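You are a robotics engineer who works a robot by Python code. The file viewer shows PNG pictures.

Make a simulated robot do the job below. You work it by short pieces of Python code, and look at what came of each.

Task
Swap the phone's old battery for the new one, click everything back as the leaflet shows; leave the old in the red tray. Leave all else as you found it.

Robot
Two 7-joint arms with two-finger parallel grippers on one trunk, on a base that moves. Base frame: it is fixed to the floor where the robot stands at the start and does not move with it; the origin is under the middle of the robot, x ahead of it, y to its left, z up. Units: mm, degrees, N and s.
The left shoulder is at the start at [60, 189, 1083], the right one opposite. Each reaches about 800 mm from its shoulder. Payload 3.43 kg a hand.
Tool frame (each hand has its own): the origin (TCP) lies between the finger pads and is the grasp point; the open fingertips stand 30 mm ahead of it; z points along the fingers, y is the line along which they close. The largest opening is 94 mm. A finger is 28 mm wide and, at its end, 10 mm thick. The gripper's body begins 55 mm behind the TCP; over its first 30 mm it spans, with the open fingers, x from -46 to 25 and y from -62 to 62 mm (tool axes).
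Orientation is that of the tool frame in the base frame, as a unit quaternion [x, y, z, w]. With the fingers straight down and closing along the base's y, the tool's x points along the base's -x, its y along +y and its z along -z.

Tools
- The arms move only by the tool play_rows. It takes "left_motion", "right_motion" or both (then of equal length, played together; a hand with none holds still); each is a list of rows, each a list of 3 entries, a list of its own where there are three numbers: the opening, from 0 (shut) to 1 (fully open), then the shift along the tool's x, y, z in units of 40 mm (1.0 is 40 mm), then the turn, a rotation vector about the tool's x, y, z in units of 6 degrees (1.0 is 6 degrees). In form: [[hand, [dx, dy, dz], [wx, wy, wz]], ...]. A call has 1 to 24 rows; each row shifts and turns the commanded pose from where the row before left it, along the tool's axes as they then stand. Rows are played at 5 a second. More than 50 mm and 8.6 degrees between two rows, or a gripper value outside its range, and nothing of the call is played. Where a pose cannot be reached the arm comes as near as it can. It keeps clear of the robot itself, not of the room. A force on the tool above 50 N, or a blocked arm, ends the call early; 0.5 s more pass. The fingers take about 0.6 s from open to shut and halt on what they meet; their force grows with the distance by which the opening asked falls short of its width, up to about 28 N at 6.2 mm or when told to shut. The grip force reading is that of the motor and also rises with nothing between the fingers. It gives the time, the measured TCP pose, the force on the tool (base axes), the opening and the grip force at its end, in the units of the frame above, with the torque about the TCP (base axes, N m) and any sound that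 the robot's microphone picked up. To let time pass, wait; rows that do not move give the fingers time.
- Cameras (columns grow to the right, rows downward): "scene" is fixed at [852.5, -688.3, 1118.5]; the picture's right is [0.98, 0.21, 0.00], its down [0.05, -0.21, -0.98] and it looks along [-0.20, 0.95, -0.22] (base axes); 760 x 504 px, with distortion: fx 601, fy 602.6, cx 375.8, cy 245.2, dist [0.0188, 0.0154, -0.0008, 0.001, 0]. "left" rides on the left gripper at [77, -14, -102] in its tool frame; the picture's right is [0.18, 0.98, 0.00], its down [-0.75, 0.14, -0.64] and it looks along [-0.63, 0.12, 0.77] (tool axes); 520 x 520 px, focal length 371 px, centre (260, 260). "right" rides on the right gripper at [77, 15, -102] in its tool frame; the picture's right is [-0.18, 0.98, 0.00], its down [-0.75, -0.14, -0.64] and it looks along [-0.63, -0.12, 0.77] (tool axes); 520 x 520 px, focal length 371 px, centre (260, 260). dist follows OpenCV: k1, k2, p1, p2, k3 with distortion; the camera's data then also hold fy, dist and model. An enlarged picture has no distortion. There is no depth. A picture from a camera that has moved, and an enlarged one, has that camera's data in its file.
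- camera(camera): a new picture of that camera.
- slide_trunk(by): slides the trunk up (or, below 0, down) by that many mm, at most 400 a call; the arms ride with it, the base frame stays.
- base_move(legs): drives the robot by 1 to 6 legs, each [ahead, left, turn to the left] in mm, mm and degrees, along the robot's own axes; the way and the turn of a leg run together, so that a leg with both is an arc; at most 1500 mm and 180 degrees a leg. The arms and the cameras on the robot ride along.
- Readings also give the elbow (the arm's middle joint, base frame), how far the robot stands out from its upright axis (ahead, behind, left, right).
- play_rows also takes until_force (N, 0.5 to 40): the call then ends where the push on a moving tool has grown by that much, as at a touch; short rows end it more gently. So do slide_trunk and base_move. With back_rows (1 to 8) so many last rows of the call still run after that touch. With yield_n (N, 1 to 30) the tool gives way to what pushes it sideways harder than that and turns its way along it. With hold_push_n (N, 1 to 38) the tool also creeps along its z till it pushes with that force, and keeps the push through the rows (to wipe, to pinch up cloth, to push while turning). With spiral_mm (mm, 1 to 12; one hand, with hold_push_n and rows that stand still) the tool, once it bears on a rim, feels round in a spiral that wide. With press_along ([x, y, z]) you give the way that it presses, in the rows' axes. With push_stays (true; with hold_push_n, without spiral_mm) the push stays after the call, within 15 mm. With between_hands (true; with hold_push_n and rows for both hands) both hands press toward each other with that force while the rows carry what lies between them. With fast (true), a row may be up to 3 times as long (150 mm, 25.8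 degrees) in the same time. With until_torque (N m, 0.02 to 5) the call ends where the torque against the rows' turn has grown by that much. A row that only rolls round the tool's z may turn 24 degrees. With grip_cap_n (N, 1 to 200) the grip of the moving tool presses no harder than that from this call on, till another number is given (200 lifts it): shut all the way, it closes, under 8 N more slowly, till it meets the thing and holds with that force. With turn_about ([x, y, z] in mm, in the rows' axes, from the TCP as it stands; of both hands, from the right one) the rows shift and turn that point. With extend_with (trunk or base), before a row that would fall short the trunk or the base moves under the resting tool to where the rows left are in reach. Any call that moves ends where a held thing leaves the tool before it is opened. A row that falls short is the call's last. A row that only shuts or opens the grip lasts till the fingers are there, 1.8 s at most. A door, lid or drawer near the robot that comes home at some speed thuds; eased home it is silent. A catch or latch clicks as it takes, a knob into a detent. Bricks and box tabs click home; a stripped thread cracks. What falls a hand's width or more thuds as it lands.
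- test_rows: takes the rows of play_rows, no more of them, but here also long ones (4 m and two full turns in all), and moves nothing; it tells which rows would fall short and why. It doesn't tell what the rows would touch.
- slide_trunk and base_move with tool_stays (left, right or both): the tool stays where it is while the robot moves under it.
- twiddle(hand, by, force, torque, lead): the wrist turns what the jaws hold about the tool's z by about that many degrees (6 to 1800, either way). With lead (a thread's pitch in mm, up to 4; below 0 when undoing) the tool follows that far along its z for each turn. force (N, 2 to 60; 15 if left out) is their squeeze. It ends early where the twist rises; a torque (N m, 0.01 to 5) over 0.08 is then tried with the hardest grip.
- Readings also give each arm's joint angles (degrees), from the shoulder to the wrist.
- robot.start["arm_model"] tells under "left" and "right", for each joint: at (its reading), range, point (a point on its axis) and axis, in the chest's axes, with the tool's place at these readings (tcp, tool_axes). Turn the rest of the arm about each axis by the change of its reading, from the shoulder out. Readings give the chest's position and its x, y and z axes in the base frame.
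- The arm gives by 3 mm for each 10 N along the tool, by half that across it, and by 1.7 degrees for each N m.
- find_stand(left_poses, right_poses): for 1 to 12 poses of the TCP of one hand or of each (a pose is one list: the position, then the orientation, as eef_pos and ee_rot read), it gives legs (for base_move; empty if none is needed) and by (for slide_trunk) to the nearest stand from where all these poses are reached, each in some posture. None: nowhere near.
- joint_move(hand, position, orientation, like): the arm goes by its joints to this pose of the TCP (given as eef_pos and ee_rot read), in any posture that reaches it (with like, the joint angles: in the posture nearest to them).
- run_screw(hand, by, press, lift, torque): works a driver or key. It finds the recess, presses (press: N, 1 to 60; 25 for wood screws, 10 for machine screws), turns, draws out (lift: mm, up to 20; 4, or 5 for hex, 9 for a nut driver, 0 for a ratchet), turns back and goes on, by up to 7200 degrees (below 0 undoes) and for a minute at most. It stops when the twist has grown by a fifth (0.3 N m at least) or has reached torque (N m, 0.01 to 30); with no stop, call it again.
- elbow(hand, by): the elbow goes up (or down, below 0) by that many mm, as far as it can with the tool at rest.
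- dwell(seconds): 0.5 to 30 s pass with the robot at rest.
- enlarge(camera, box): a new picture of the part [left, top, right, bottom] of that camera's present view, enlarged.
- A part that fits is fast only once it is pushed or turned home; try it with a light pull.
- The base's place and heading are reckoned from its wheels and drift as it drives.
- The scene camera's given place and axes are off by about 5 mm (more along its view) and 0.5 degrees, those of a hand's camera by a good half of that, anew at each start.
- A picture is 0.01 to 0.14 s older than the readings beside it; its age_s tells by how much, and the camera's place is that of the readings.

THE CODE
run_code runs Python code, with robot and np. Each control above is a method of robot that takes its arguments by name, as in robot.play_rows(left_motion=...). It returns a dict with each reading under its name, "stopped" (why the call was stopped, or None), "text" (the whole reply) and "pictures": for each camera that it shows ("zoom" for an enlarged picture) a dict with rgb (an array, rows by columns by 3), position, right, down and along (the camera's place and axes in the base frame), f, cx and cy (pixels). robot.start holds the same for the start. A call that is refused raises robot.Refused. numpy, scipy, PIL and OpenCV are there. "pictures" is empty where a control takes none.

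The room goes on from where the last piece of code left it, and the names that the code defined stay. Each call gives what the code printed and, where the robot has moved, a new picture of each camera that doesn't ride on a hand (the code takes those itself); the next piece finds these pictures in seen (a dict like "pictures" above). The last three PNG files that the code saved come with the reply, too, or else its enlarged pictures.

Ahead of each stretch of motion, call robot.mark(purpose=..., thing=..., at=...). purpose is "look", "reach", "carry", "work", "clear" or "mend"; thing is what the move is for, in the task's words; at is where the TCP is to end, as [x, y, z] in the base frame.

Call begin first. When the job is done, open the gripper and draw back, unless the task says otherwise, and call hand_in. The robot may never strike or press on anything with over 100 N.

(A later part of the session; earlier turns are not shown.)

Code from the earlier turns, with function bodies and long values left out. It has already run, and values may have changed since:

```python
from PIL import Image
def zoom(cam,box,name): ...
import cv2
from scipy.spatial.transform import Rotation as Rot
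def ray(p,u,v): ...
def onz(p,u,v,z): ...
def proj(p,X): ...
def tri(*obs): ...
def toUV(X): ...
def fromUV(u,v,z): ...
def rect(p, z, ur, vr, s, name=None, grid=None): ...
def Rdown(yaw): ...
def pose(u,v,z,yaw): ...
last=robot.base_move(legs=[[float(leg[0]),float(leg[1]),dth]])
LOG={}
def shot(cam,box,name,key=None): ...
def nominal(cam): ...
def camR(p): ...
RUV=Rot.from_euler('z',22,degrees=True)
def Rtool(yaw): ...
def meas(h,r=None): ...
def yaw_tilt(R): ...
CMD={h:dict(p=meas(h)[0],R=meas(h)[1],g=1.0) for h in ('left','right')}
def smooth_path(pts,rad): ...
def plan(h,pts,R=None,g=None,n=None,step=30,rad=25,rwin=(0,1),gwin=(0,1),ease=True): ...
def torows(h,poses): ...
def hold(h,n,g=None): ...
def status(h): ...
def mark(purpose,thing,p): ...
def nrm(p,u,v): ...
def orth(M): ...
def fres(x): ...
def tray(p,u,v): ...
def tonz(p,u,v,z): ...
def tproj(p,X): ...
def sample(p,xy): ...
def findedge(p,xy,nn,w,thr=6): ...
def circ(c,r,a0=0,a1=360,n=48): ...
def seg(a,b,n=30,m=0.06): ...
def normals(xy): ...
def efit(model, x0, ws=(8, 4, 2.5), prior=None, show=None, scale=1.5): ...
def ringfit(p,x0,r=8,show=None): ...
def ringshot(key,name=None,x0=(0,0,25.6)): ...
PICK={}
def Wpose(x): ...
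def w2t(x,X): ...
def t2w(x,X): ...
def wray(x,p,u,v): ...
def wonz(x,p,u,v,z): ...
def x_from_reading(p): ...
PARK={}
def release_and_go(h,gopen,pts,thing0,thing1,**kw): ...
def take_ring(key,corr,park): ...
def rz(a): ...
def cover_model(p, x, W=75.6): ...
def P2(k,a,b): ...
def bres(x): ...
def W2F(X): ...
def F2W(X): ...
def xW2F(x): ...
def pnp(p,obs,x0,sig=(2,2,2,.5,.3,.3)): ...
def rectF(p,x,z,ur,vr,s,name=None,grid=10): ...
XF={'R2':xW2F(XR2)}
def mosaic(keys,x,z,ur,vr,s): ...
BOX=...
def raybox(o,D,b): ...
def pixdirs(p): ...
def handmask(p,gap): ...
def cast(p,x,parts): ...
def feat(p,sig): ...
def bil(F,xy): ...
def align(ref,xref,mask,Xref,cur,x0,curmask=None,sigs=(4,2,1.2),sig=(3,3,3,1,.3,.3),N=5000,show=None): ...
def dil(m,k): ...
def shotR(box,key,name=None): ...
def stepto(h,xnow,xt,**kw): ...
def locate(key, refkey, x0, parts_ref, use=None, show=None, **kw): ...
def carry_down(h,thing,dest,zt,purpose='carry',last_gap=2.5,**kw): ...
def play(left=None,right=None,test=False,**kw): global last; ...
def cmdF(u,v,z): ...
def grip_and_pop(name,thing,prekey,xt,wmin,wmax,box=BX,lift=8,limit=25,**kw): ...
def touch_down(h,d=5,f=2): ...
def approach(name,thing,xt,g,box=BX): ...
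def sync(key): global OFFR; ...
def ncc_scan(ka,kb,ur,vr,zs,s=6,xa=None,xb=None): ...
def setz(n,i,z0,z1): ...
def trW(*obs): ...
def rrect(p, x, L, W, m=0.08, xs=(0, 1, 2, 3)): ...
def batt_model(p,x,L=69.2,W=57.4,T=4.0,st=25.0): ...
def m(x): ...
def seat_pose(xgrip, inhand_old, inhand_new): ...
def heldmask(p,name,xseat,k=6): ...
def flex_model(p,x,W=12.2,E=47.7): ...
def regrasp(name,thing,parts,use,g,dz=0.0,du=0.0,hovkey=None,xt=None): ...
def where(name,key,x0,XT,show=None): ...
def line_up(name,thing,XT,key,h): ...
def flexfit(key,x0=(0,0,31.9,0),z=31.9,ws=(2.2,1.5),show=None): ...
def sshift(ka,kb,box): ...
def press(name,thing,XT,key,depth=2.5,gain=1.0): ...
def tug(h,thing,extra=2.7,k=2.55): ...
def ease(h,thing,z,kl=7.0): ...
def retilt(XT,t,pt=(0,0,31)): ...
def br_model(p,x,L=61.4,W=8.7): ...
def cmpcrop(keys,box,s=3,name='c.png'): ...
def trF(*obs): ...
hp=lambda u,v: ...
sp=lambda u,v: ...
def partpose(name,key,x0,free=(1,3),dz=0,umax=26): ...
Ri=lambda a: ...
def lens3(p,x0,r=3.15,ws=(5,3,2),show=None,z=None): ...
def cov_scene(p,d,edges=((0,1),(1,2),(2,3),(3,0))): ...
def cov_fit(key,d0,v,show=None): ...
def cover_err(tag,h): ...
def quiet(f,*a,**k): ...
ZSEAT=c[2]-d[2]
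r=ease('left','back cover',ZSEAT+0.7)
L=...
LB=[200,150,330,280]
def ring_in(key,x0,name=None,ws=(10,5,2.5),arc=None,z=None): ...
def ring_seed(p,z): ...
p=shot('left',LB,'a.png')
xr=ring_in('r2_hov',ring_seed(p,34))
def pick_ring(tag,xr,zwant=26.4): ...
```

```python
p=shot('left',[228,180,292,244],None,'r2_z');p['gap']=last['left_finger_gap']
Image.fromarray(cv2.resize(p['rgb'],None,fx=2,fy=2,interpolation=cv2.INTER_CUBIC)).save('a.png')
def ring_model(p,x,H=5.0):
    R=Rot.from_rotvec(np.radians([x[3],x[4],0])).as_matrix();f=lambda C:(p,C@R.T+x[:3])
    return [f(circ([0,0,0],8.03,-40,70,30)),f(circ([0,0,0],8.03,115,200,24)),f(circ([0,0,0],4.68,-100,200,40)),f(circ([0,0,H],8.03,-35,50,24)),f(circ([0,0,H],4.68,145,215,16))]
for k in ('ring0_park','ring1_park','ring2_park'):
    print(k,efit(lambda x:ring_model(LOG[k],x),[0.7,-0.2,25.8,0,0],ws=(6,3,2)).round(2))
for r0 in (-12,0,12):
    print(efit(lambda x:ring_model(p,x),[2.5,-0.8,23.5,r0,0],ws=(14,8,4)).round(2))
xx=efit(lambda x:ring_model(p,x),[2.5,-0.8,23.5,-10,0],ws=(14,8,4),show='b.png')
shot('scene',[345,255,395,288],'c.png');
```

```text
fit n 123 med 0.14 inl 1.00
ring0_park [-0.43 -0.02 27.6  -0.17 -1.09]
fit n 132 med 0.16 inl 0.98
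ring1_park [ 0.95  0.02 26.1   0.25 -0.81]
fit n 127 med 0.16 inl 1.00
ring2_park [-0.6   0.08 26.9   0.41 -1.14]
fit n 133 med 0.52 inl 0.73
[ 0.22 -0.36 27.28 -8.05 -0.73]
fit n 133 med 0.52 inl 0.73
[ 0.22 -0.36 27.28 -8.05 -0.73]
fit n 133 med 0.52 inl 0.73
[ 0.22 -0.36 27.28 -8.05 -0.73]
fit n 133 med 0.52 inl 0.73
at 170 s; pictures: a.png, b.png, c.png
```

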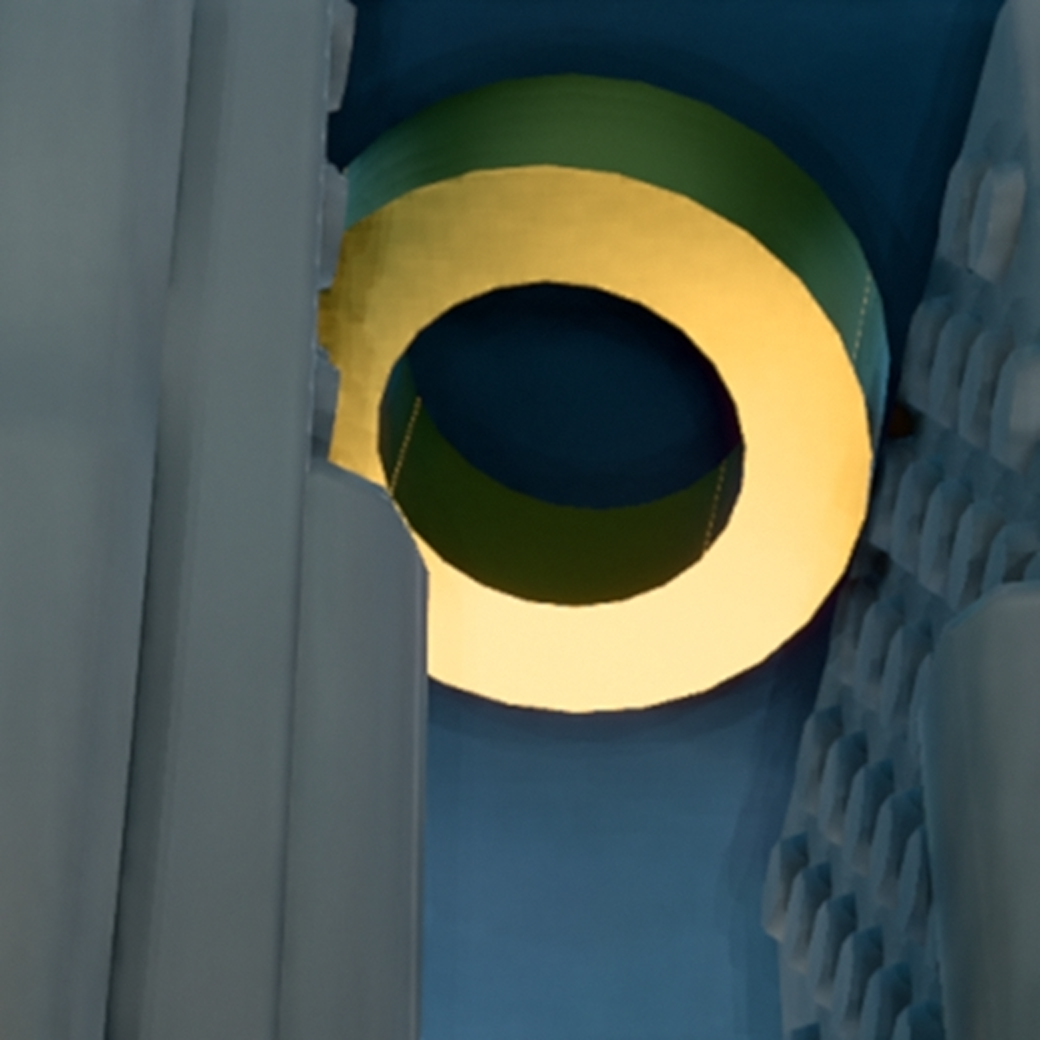

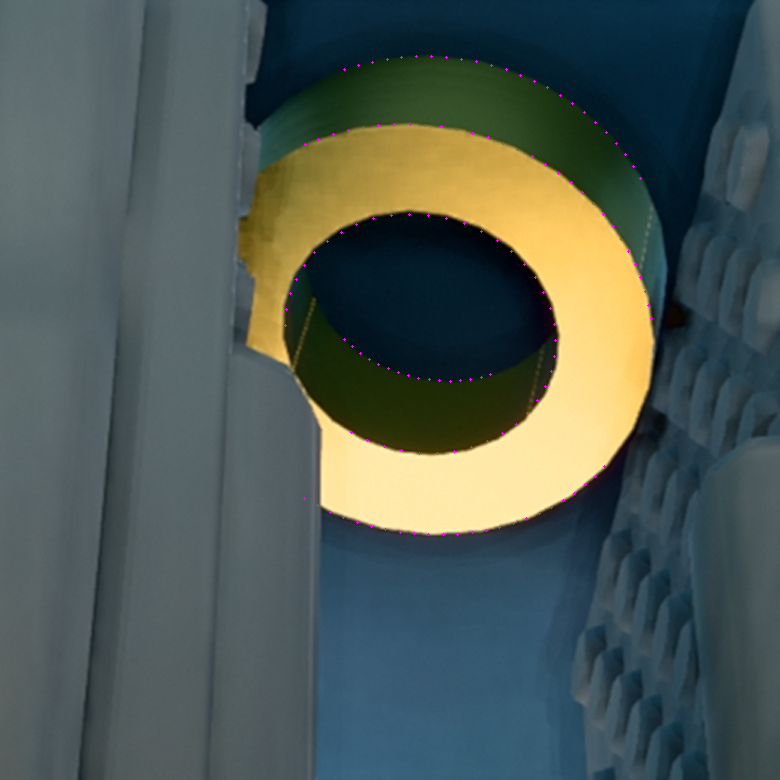

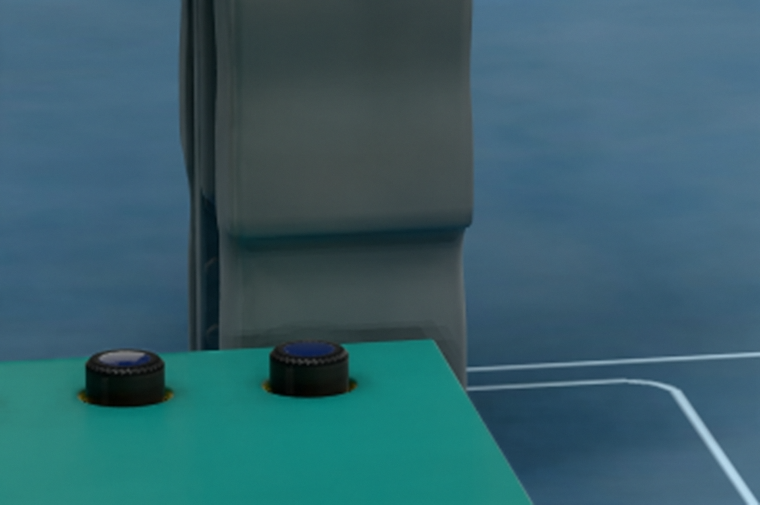

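```python
def ring5(key,x0,name='a.png'):
    p=shot('left',LB,name,key);p['gap']=last['left_finger_gap']
    x=efit(lambda x:ring_model(p,x),np.r_[x0[:3],0,0],ws=(7,4,2));print(key,'ring',x.round(2));return x
c=CMD['left']['p'];R=CMD['left']['R'];mark('mend','lens ring',c)
play(left=[(c+[0,0,-0.3],R,20/94)])
x=quiet(ring_in,'r2_pre2',ring_seed(shot('left',LB,None),26.5),'b.png')
if abs(x[1]+0.1)>0.35 or abs(x[2]-26.0)>0.6:
    c=CMD['left']['p'];t=c+R.apply([0,x[1]+0.1,x[2]-26.0]);play(left=[(t,R,20/94)])
    x=quiet(ring_in,'r2_pre2',ring_seed(shot('left',LB,None),26.5),'b.png')
play(left=hold('left',1,0.0),grip_cap_n=6)
xh=quiet(ring5,'r2_held',[x[0],0,x[2]])
```

```text
left t 170.8 meas [691.7  80.  841.7] cmd [693.02  79.41 841.22] yaw -0.32 tilt [-0.13 -0.09] F [ 0.5 -0.7  0. ] T [0.0, 0.01, -0.02] gap 20.0 grip 0.1
r2_pre2 [ 0.73  0.87 27.95]
left t 171.6 meas [692.9  80.6 838.9] cmd [693.03  80.37 839.27] yaw -0.32 tilt [-0.13 -0.09] F [-0.4 -0.5 -0.4] T [0.01, 0.0, -0.02] gap 20.0 grip 0.0
r2_pre2 [ 0.65 -0.73 25.52]
left t 172.4 meas [692.6  80.7 839.3] cmd [693.03  80.37 839.27] yaw -0.32 tilt [-0.25 -0.07] F [-0.9 -0.5 -1.1] T [0.02, 0.03, -0.03] gap 15.4 grip 8.2
  > left_mean force: [-0.01, -0.06, 0.05]
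  > right_mean force: [0.13, 0.11, 0.0]
r2_held ring [-0.28  0.03 26.71 -0.41 -1.2 ]
at 172 s; pictures: scene, b.png, a.png
```

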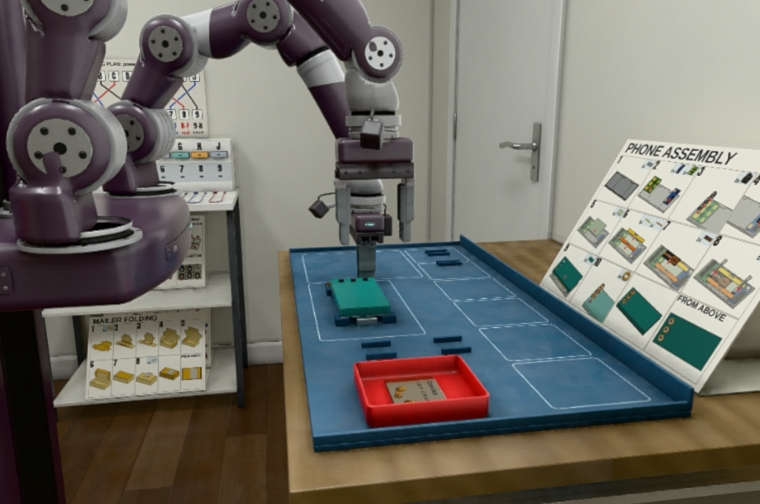

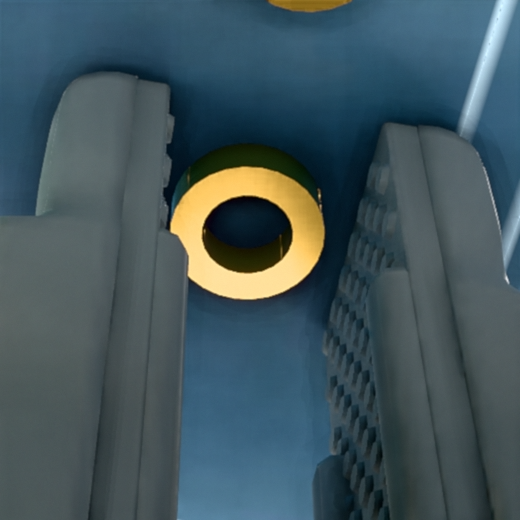

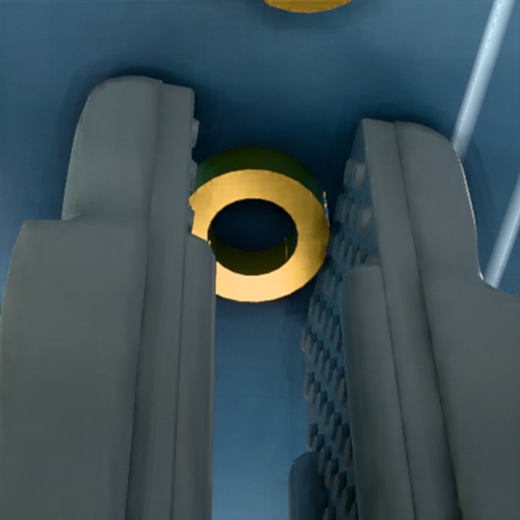

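```python
BOX['cover']=[(-37.7,37.7,-77.7,77.7,819.3,832.8)]
for i in range(3): BOX['ring%d'%i]=[(-21+21*i-7.3,-21+21*i+7.3,61.8-7.3,61.8+7.3,832.8,838.2)]
RINGIN={}
for i in range(3):
    n='ring%d'%i;pg=LOG[n+'_grip'];RINGIN[i]=quiet(efit,lambda x:ring_model(pg,x),[0,0,26.6,0,0],ws=(6,3,2))
    x=np.array([0,0,0,0.15,0.25,0.0]);x[:3]=np.array([-21+21*i,61.8,838.3])-Wpose(x)@RINGIN[i][:3]
    XF[n+'_gripF']=x;LOG[n+'_gripF']['gap']=14.8;print(n,RINGIN[i].round(2),x.round(2),PICK[n]['cmd'])
def ring_where(i,key,h,show=None):
    n='ring%d'%i;p=shot('left',None,None,key+'F');p['gap']=last['left_finger_gap'];xh=quiet(ring5,key,RINGIN[i])
    parts=['cover',n]+['ring%d'%j for j in range(i+1,3)]
    _,lab=cast(p,XF[n+'_gripF'],[n]);ex=dil(lab==1,6)
    x=locate(key+'F',n+'_gripF',XF[n+'_gripF']+[0,0,h,0,0,0],parts,use=['static']+[q for q in parts if q!=n],extra=ex,sigs=(3,1.5,1.0),show=show)
    ctr=t2w(x,xh[:3]+[0,0,2.5])[0];ref=t2w(XF[n+'_gripF'],RINGIN[i][:3]+[0,0,2.5])[0];e=ctr-ref;print('ring off its seat by',e.round(2));XF[key]=x;return e
c=CMD['left']['p'];t=np.array([682.3,17.6,871.0])
L=plan('left',[(c[0],c[1],882),(t[0],t[1],882),t],rad=12,step=22)
mark('carry','lens ring',t);play(left=L,grip_cap_n=20)
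e=ring_where(2,'r2_h',7,show='b.png');shot('scene',[335,262,385,295],'c.png');
```

```text
ring0 [-0.32 -0.05 27.44 -0.17 -1.  ] [-21.32  61.73 865.74   0.15   0.25   0.  ] [641.3  18.8 863. ]

ring1 [ 0.95  0.02 26.1   0.21 -0.72] [  0.95  61.67 864.4    0.15   0.25   0.  ] [661.3  18.1 865.3]

ring2 [-0.58  0.08 26.9   0.26 -0.92] [ 20.42  61.6  865.2    0.15   0.25   0.  ] [682.8  17.  863.9]
left t 174.2 meas [680.8  17.4 870. ] cmd [682.3  17.6 871. ] yaw -0.32 tilt [-0.34  0.07] F [0.4 0.6 0.2] T [0.04, -0.01, 0.02] gap 15.1 grip 18.2
r2_h ring [ 0.06 -0.05 26.14 -0.38 -0.82]
align n 4792 corr 0.96 [ 21.39  60.33 870.67   0.03  -0.03   0.19]
ring off its seat by [ 0.23 -1.54  6.23]
at 174 s; pictures: scene, a.png, b.png, c.png
```

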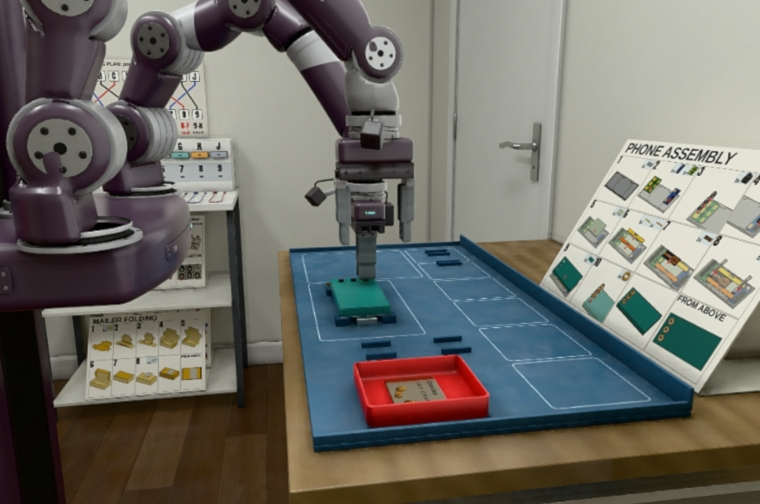

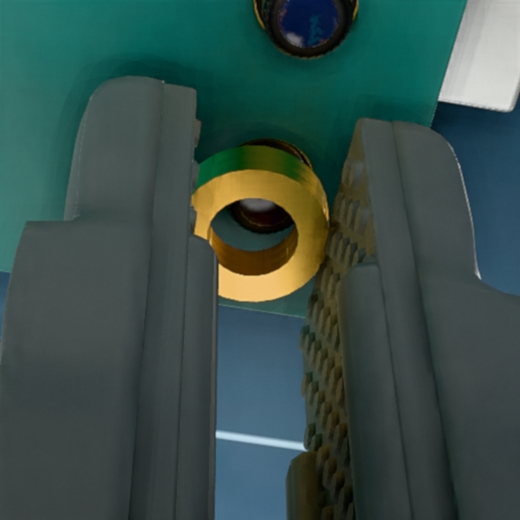

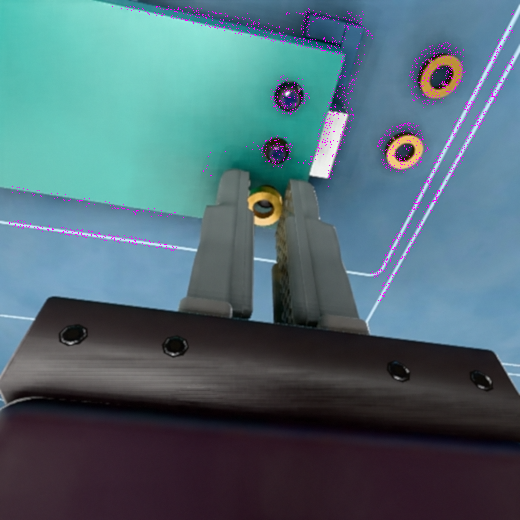

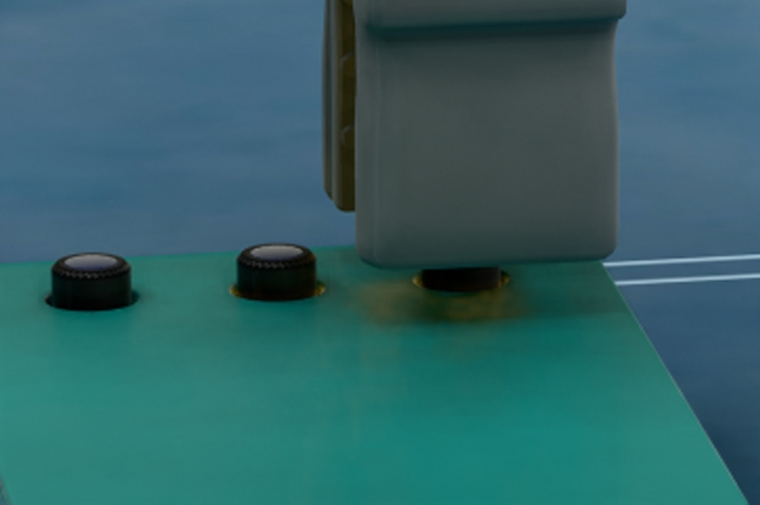

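```python
def ring_align(i,e,tag,gain=0.85,h=5.5):
    c=CMD['left']['p'];t=c-np.r_[gain*e[:2],e[2]-h];mark('carry','lens ring',t);play(left=[(t,CMD['left']['R'],0.0)])
    return ring_where(i,tag,h)
e=ring_align(2,e,'r2_h2')
```

```text
left t 174.9 meas [682.   20.3 869.2] cmd [682.11  18.91 870.27] yaw -0.32 tilt [-0.34  0.07] F [0.4 0.1 0.1] T [0.0, 0.03, 0.01] gap 15.1 grip 18.8
r2_h2 ring [ 0.11 -0.07 26.06 -0.09 -0.87]
align n 4751 corr 0.95 [ 21.99  62.79 870.11   0.07  -0.06   0.15]
ring off its seat by [0.81 0.88 5.75]
at 175 s; pictures: scene, a.png
```

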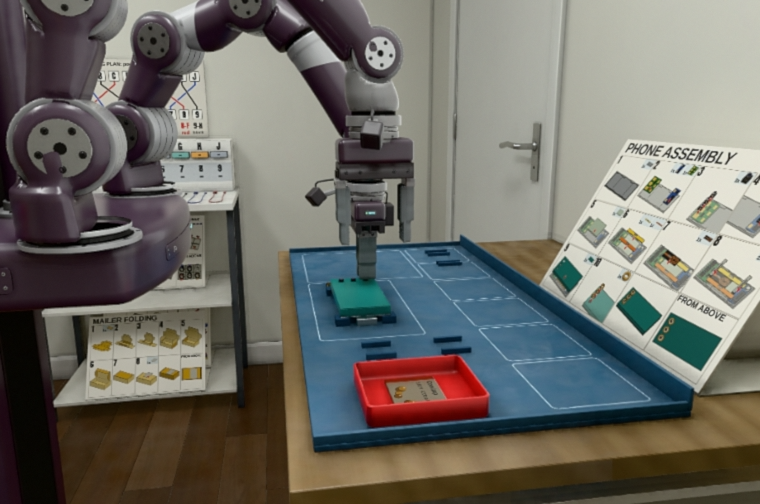

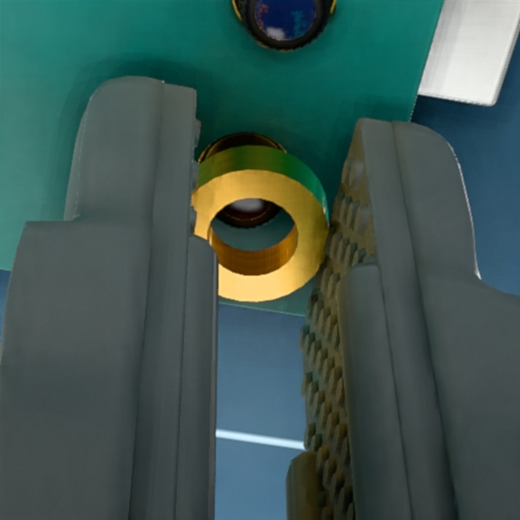

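```python
e=ring_align(2,e,'r2_h3',gain=0.7,h=5.0)
```

```text
left t 175.2 meas [681.4  19.2 869.5] cmd [681.54  18.3  869.52] yaw -0.32 tilt [-0.34  0.07] F [-0.2 -0.2  0.1] T [0.03, 0.0, 0.0] gap 15.1 grip 18.5
r2_h3 ring [ 0.01 -0.05 26.22 -0.26 -0.93]
align n 4789 corr 0.96 [ 21.5   61.86 869.37   0.04  -0.03   0.16]
ring off its seat by [ 0.41 -0.01  4.84]
at 175 s; pictures: scene, a.png
```

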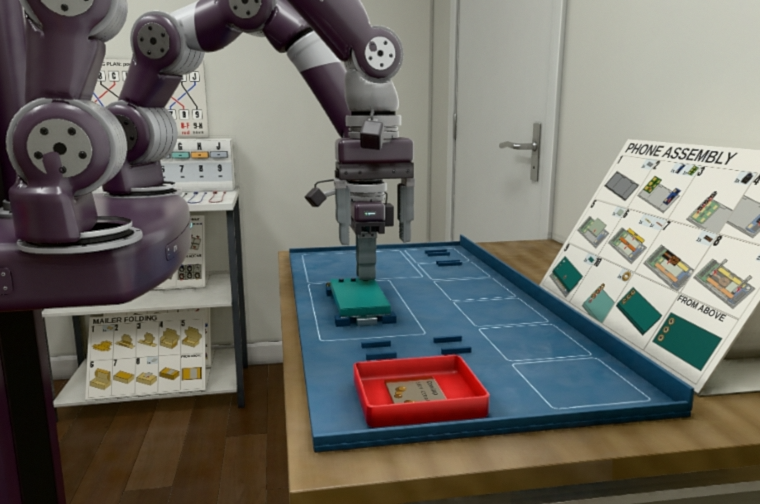

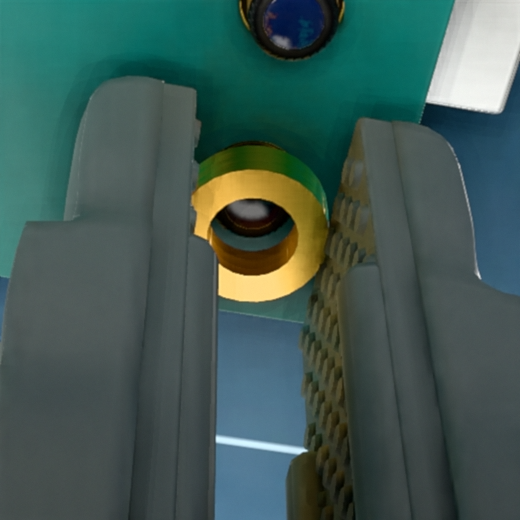

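```python
def ring_down(i,e,tag):
    global ZSEAT
    c=CMD['left']['p'];ZSEAT=c[2]-e[2];R=CMD['left']['R'];d=-np.r_[e[:2],0]
    mark('work','lens ring',np.r_[c[:2],ZSEAT])
    r=play(left=[(c+d+[0,0,-0.5],R,0.0),(c+d+[0,0,-1.8],R,0.0),(c+d+[0,0,-(e[2]-1.6)],R,0.0)],until_force=4)
    return r,ring_where(i,tag,1.8)
r,e=ring_down(2,e,'r2_d')
```

```text
left t 176.5 meas [680.8  17.7 868.3] cmd [681.13  18.31 868.32] yaw -0.32 tilt [-0.34  0.07] F [ 0.7 -1.  -0.3] T [-0.03, 0.01, 0.05] gap 15.1 grip 18.2
  > stopped in row 3 (left hand): the force on the tool changed by as much as was asked; the commanded pose now lies on the row's line, as far along as the tool got
r2_d ring [-0.16  0.   26.51 -0.62 -0.78]
align n 4901 corr 0.97 [ 20.38  61.77 868.79   0.04  -0.08   0.14]
ring off its seat by [-0.53 -0.07  3.98]
at 176 s; pictures: scene, a.png
```

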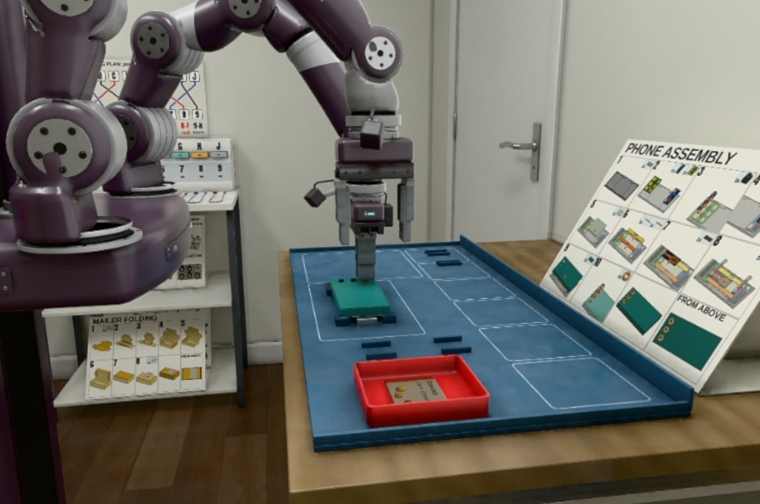

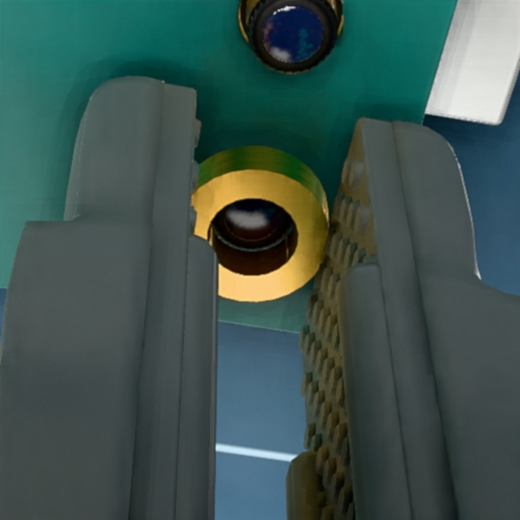

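```python
p=shot('left',[222,140,308,226],None,'r2_dz');im=(np.clip((p['rgb']/255.)**0.55,0,1)*255).astype('uint8')
Image.fromarray(cv2.resize(im,None,fx=2.2,fy=2.2,interpolation=cv2.INTER_CUBIC)).save('a.png')
def gam(k,box,s=5):
    l,t,r_,b=box;return cv2.resize((np.clip((LOG[k]['rgb'][t:b,l:r_]/255.)**0.55,0,1)*255).astype('uint8'),None,fx=s,fy=s,interpolation=cv2.INTER_CUBIC)
Image.fromarray(np.hstack([gam(k,(185,0,365,310),2.6) for k in ('ring2_grip','r2_h3','r2_d')])).save('b.png')
shot('scene',[345,268,385,294],'c.png');
```

```text
at 176 s; pictures: a.png, b.png, c.png
```

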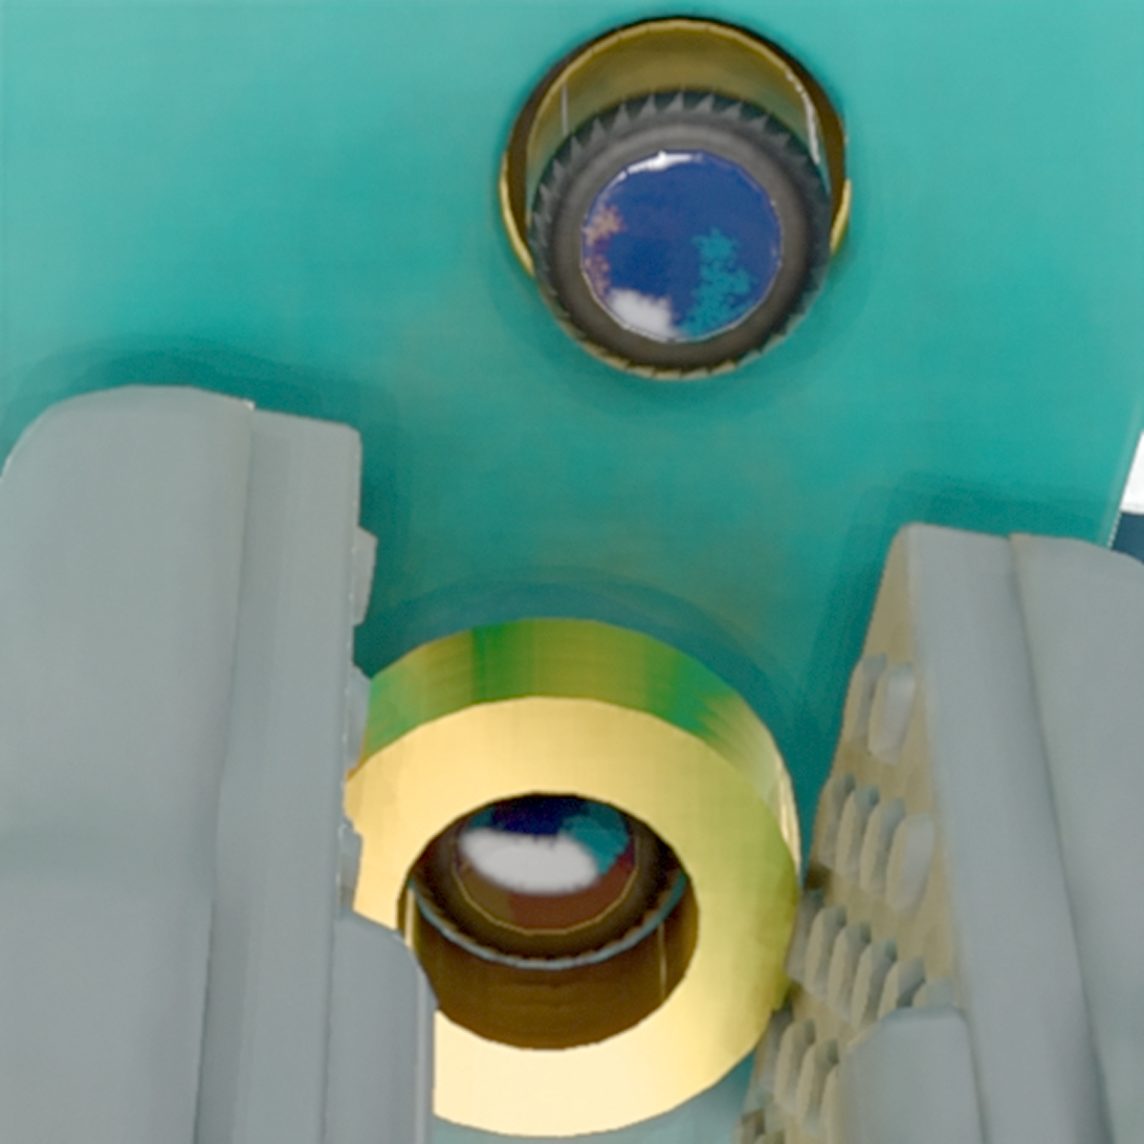

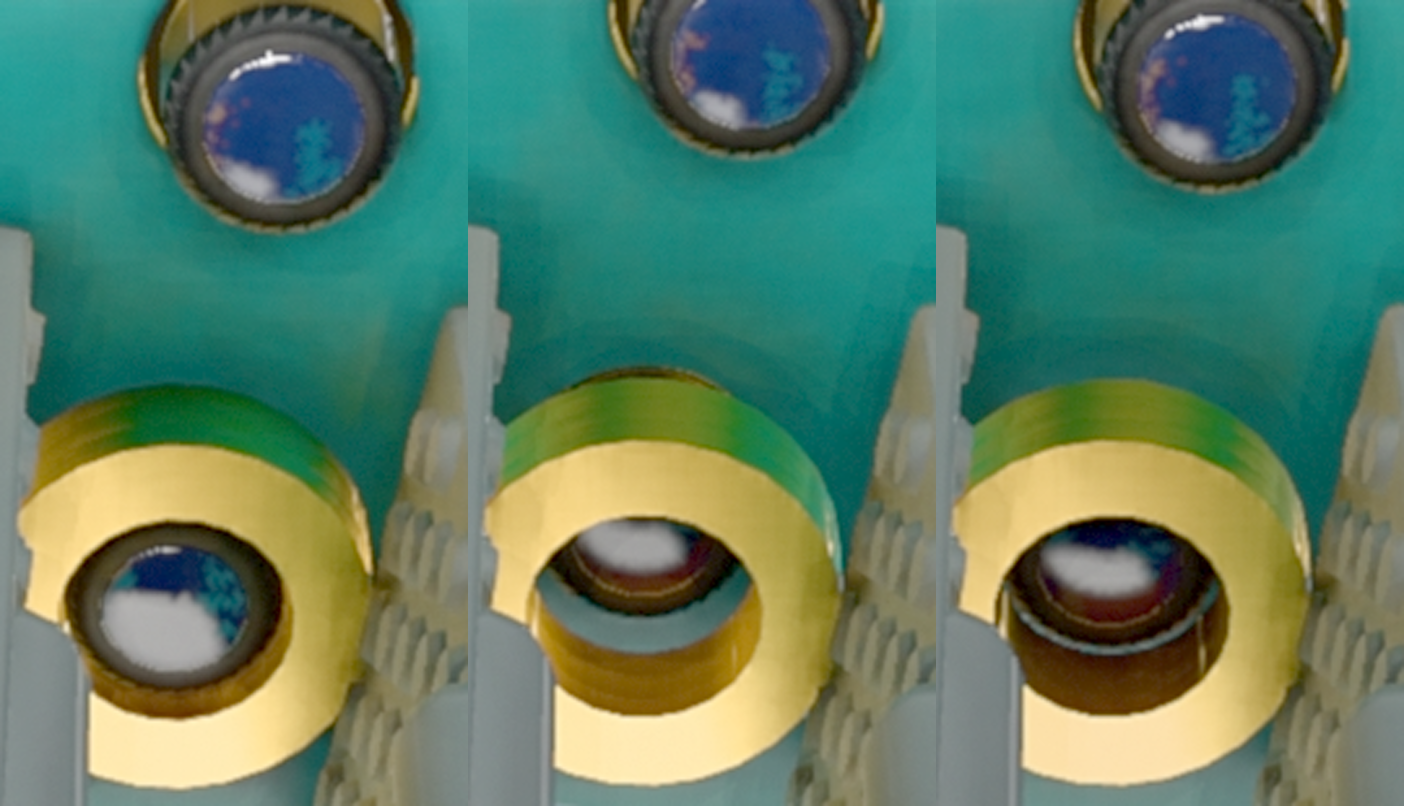

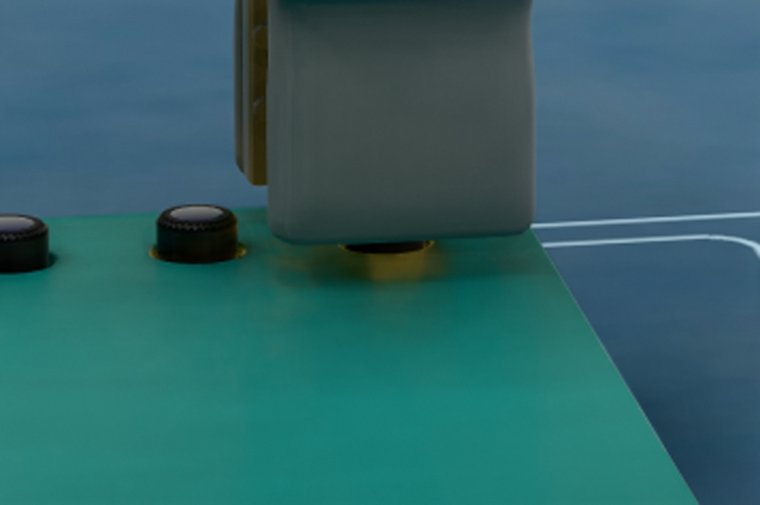

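```python
def ring_down(i,e,tag):
    global ZSEAT
    c=CMD['left']['p'];ZSEAT=c[2]-e[2];R=CMD['left']['R'];d=-np.r_[e[:2],0]
    mark('work','lens ring',np.r_[c[:2],ZSEAT])
    z0=min(0,4.6-e[2])
    r=play(left=[(c+d+[0,0,z0],R,0.0),(c+d+[0,0,z0-1.2],R,0.0),(c+d+[0,0,-(e[2]-1.6)],R,0.0)],until_force=4)
    return r,ring_where(i,tag,1.8 if not r['stopped'] else 4)
r,e=ring_down(2,e,'r2_d2')
```

```text
left t 177.4 meas [681.8  19.6 865.8] cmd [681.66  18.38 865.94] yaw -0.32 tilt [-0.25 -0.07] F [ 0.1 -1.9  0.8] T [-0.04, -0.01, -0.01] gap 15.1 grip 18.5
r2_d2 ring [-0.32  0.04 26.77 -0.73 -0.95]
align n 4857 corr 0.98 [ 20.64  62.18 866.83   0.04  -0.15   0.13]
ring off its seat by [-0.11  0.33  1.76]
at 177 s; pictures: scene, a.png
```

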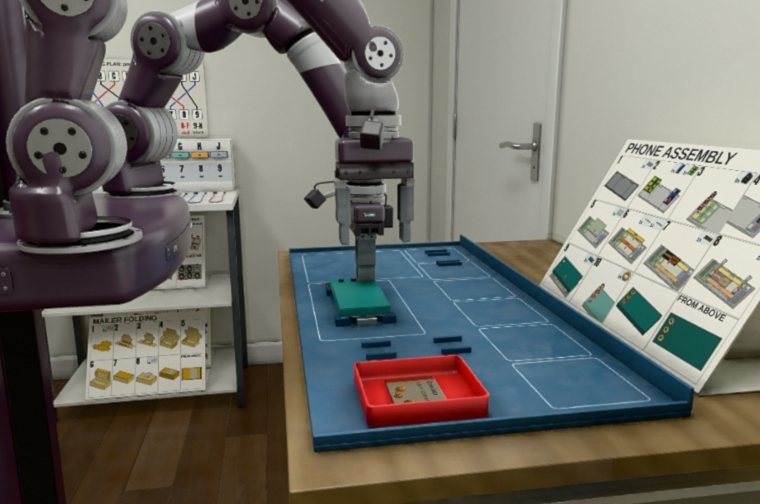

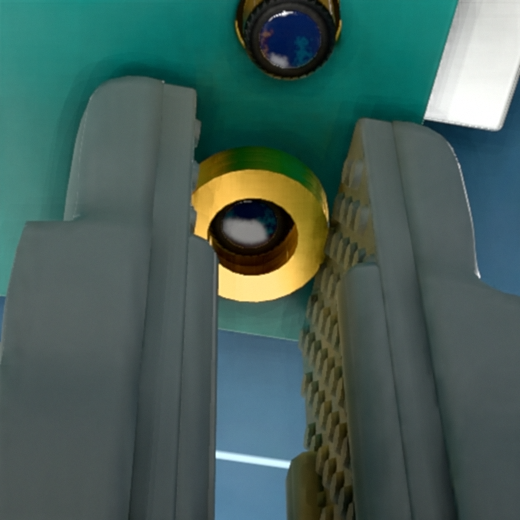

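```python
def ring_press(i,e,tag,depth=2.8):
    global ZSEAT
    c=CMD['left']['p'];ZSEAT=c[2]-e[2];R=CMD['left']['R'];F=RUV.inv().apply(last['left_contact_force']);d=np.r_[-0.7*e[:2]+np.clip(F[:2]/12,-.2,.2),0]
    mark('work','lens ring',np.r_[c[:2],ZSEAT])
    r=play(left=[(c+d+[0,0,-e[2]],R,0.0),(c+d+[0,0,-e[2]-depth],R,0.0)])
    return r,ring_where(i,tag,0)
r,e=ring_press(2,e,'r2_p')
```

```text
left t 178.0 meas [680.5  18.4 864.4] cmd [681.75  17.99 861.38] yaw -0.44 tilt [-0.11  0.02] F [1.4 0.4 6.7] T [0.03, -0.05, 0.01] gap 15.1 grip 18.3
  > heard: snap
r2_p ring [-0.32  0.05 26.78 -0.74 -0.99]
align n 4830 corr 0.98 [ 20.66  61.78 865.04   0.05  -0.12  -0.  ]
ring off its seat by [-0.02 -0.04 -0.04]
at 178 s; pictures: scene, a.png
```

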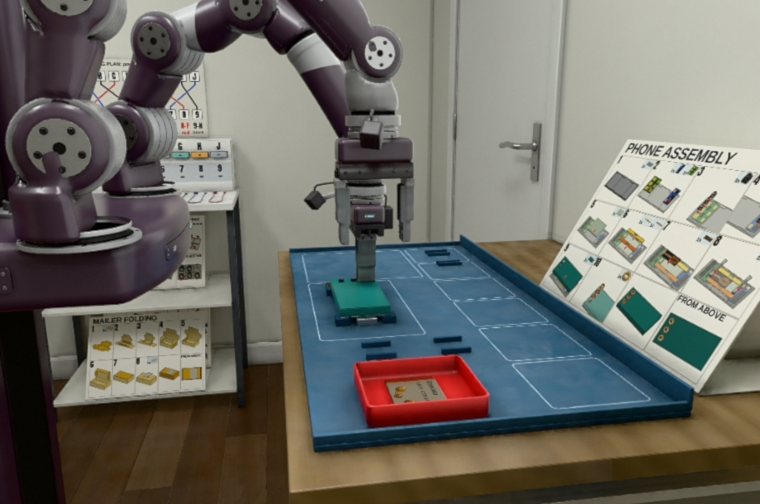

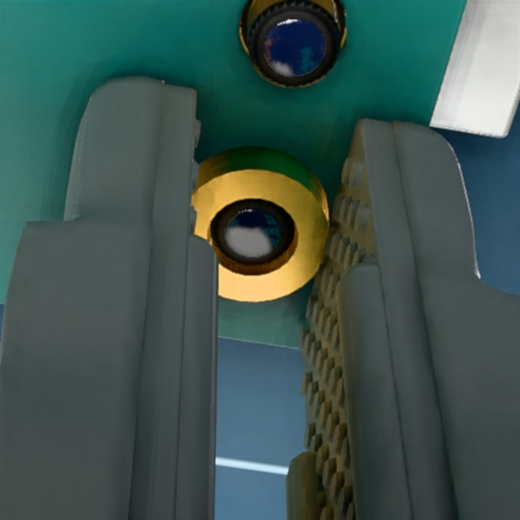

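```python
def pick_ring(tag,xr,zwant=25.8):
    c=CMD['left']['p'];R=CMD['left']['R'];t=c+R.apply([0.5*xr[0],0.6*(xr[1]+0.1),xr[2]-zwant])
    mark('reach','lens ring',t);play(left=plan('left',[t],g=21/94,n=2))
    x=ring_in(tag+'_pre',ring_seed(shot('left',LB,None),zwant))
    if abs(x[2]-zwant)>0.7 or abs(x[1]+0.1)>0.9:
        c=CMD['left']['p'];t=c+R.apply([0,0.65*(x[1]+0.1),0.85*(x[2]-zwant)]);play(left=[(t,R,21/94)])
        x=ring_in(tag+'_pre',ring_seed(shot('left',LB,None),zwant))
    play(left=hold('left',1,0.0),grip_cap_n=6)
    return ring5(tag+'_held',[x[0]-0.6,0,x[2]+1])
def next_ring(j):
    r=ease('left','lens ring',ZSEAT+0.3)
    if 'pop' in r['text']: return None
    mark('clear','lens ring',CMD['left']['p']);r=play(left=hold('left',1,25/94))
    if 'pop' in r['text']: return None
    carry_down('left','lens ring',PARK['ring%d'%j]+[0,-0.5,8.5],880,purpose='reach',last_gap=0,rad=12,step=22)
    shot('scene',[325,268,385,308],'c.png')
    xr=ring_in('r%d_hov'%j,ring_seed(shot('left',LB,'b.png'),34))
    return pick_ring('r%d'%j,xr)
xh=quiet(next_ring,1)
```

```text
left t 178.5 meas [680.6  18.5 864.4] cmd [681.95  18.05 864.48] yaw -0.32 tilt [-0.38 -0.16] F [-0.2 -1.8  1.3] T [-0.09, -0.03, 0.03] gap 15.1 grip 19.0
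left t 179.3 meas [680.3  18.2 864.6] cmd [681.95  18.05 864.48] yaw -0.44 tilt [-0.16  0.38] F [0.1 0.2 0.4] T [0.0, 0.02, 0.02] gap 24.9 grip 0.0
  > left_mean force: [0.34, -0.33, 0.95]
  > right_mean force: [-0.02, 0.05, -0.04]
left t 181.1 meas [662.1  80.6 846.7] cmd [661.   79.5 847.5] yaw -0.32 tilt [-0.43  0.2 ] F [0.3 0.2 0.2] T [0.01, 0.03, -0.01] gap 24.9 grip 0.0
r1_hov [ 3.12 -0.76 33.6 ]
left t 181.9 meas [658.4  81.5 840.5] cmd [659.44  79.11 839.7 ] yaw -0.32 tilt [-0.09  0.13] F [-0.5 -0.5  0.3] T [0.04, -0.01, -0.02] gap 21.1 grip 0.0
r1_pre [ 0.34 -0.3  26.92]
left t 182.5 meas [659.2  79.6 838.9] cmd [659.44  78.98 838.75] yaw -0.32 tilt [-0.09  0.13] F [-0.7 -0.2  0.7] T [0.0, -0.01, 0.01] gap 21.1 grip 0.1
r1_pre [ 0.23 -0.35 25.76]
left t 183.2 meas [658.9  79.7 839.3] cmd [659.44  78.98 838.75] yaw -0.32 tilt [-0.2   0.16] F [-0.4 -0.6  0. ] T [-0.01, 0.03, -0.01] gap 15.4 grip 7.9
  > left_mean force: [0.24, -0.07, -0.01]
  > right_mean force: [0.29, -0.04, -0.26]
r1_held ring [-0.71  0.05 26.65 -0.39 -1.19]
at 183 s; pictures: scene, c.png, b.png, a.png
```

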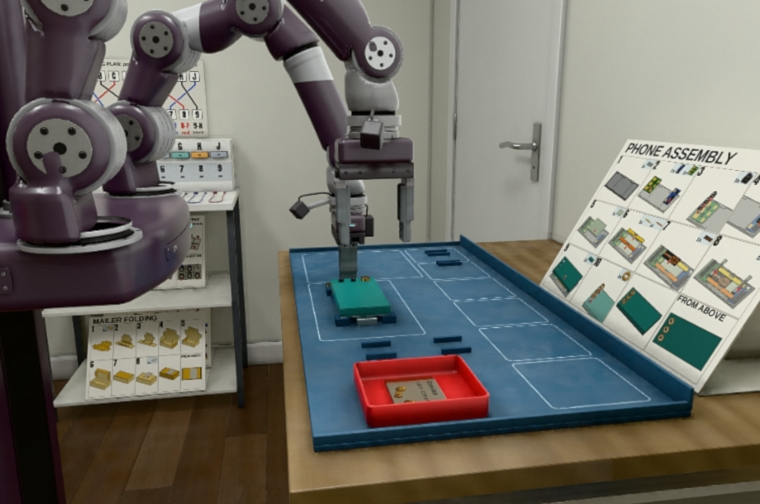

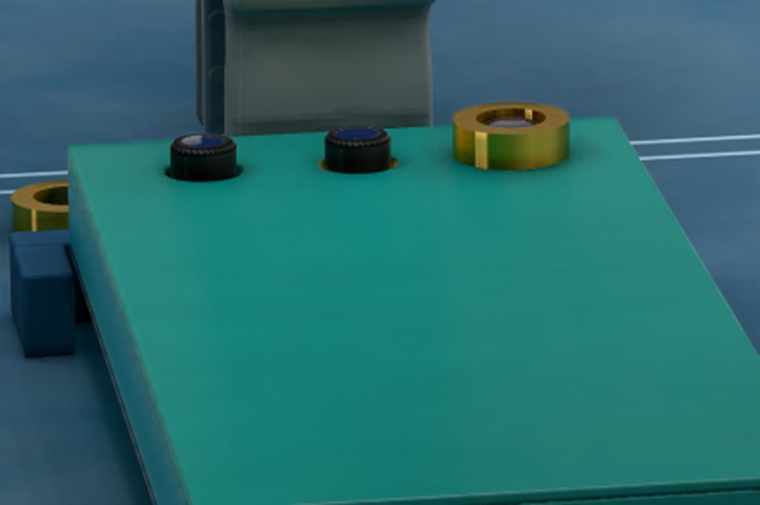

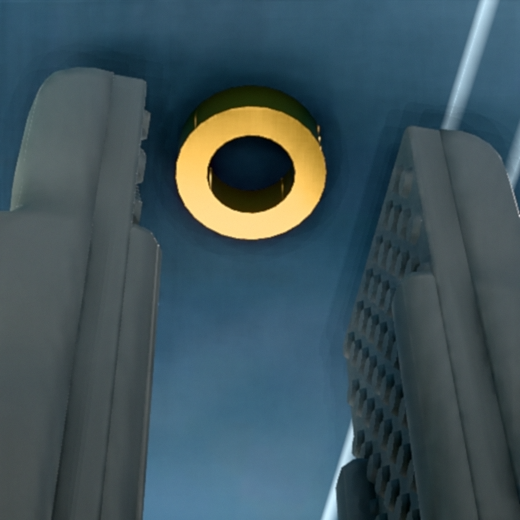

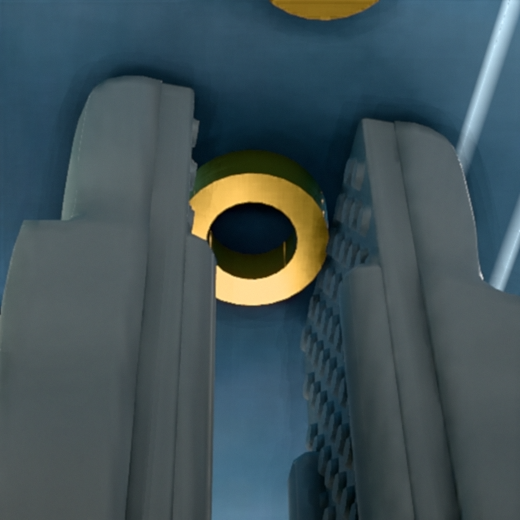

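```python
ZIN=xh[2]
def ring5(key,x0,name='a.png',z=None):
    p=shot('left',LB,name,key);p['gap']=last['left_finger_gap']
    x=efit(lambda x:ring_model(p,x),np.r_[x0[:3],0,0],ws=(7,4,2),prior=None if z is None else (lambda x:np.array([(x[2]-z)*30])));print(key,'ring',x.round(2));return x
def ring_where(i,key,h,show=None):
    n='ring%d'%i;p=shot('left',None,None,key+'F');p['gap']=last['left_finger_gap'];x_=quiet(ring5,key,xh,z=ZIN)
    parts=['cover',n]+['ring%d'%j for j in range(i+1,3)]
    _,lab=cast(p,XF[n+'_gripF'],[n]);ex=dil(lab==1,10)
    x=locate(key+'F',n+'_gripF',XF[n+'_gripF']+[0,0,h,0,0,0],parts,use=['static']+[q for q in parts if q!=n],extra=ex,sigs=(3,1.5,1.0),show=show)
    ctr=t2w(x,x_[:3]+[0,0,2.5])[0];ref=t2w(XF[n+'_gripF'],RINGIN[i][:3]+[0,0,2.5])[0];e=ctr-ref;print('ring off its seat by',e.round(2));XF[key]=x;return e
def ring_carry(i,t):
    c=CMD['left']['p'];t=np.array(t)
    L=plan('left',[(c[0],c[1],882),(t[0],t[1],882),t+[0,0,2]],rad=12,step=22);L.append((t,L[-1][1],0.0))
    mark('carry','lens ring',t);play(left=L,grip_cap_n=20);return ring_where(i,'r%d_h'%i,6.5,show='b.png')
e=ring_carry(1,[660.4,18.2,870.8])
```

```text
left t 185.3 meas [658.7  17.5 869.7] cmd [660.4  18.2 870.8] yaw -0.32 tilt [-0.32  0.18] F [-1.1 -0.2 -0.8] T [0.02, -0.02, 0.02] gap 15.1 grip 18.9
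r1_h ring [-0.69  0.04 26.65 -0.38 -1.2 ]
align n 4946 corr 0.95 [ -0.64  62.   870.84   0.11   0.16   0.44]
ring off its seat by [-0.17  0.31  5.88]
at 185 s; pictures: scene, a.png, b.png
```

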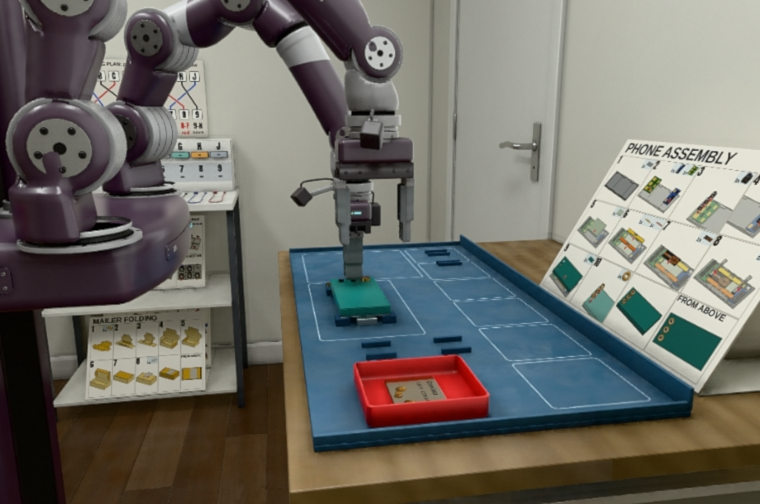

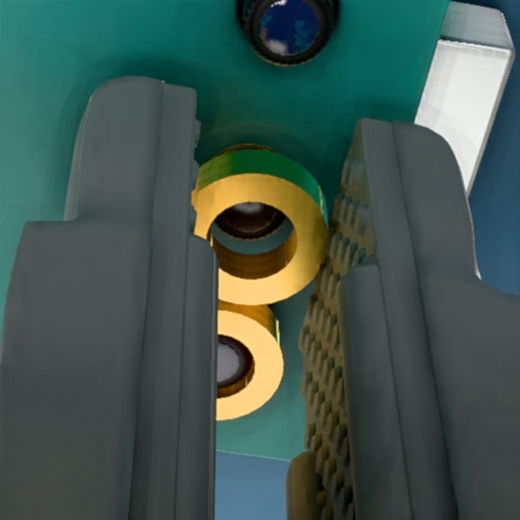

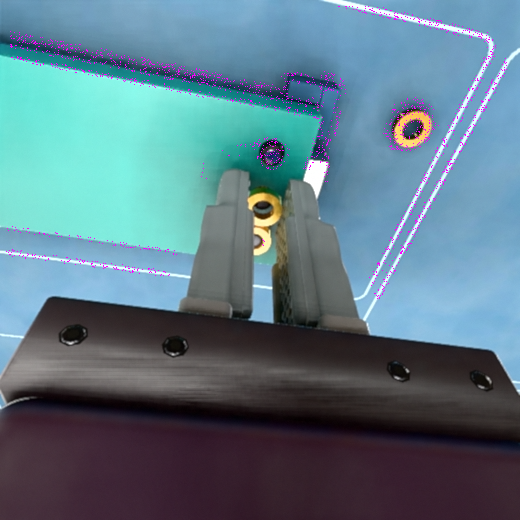

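```python
r,e=ring_down(1,e*[0.7,0.7,1],'r1_d')
if e[2]<2.8: r,e=ring_press(1,e,'r1_p')
```

```text
left t 186.1 meas [660.9  19.1 868.8] cmd [660.52  17.98 866.52] yaw -0.44 tilt [-0.22  0.04] F [ 1.6 -1.1  2.2] T [0.0, -0.03, -0.02] gap 15.1 grip 19.0
r1_d ring [-0.7   0.04 26.65 -0.38 -1.15]
align n 4941 corr 0.97 [ -0.16  62.01 868.71   0.08   0.1    0.33]
ring off its seat by [0.37 0.29 3.76]
at 186 s; pictures: scene, a.png
```

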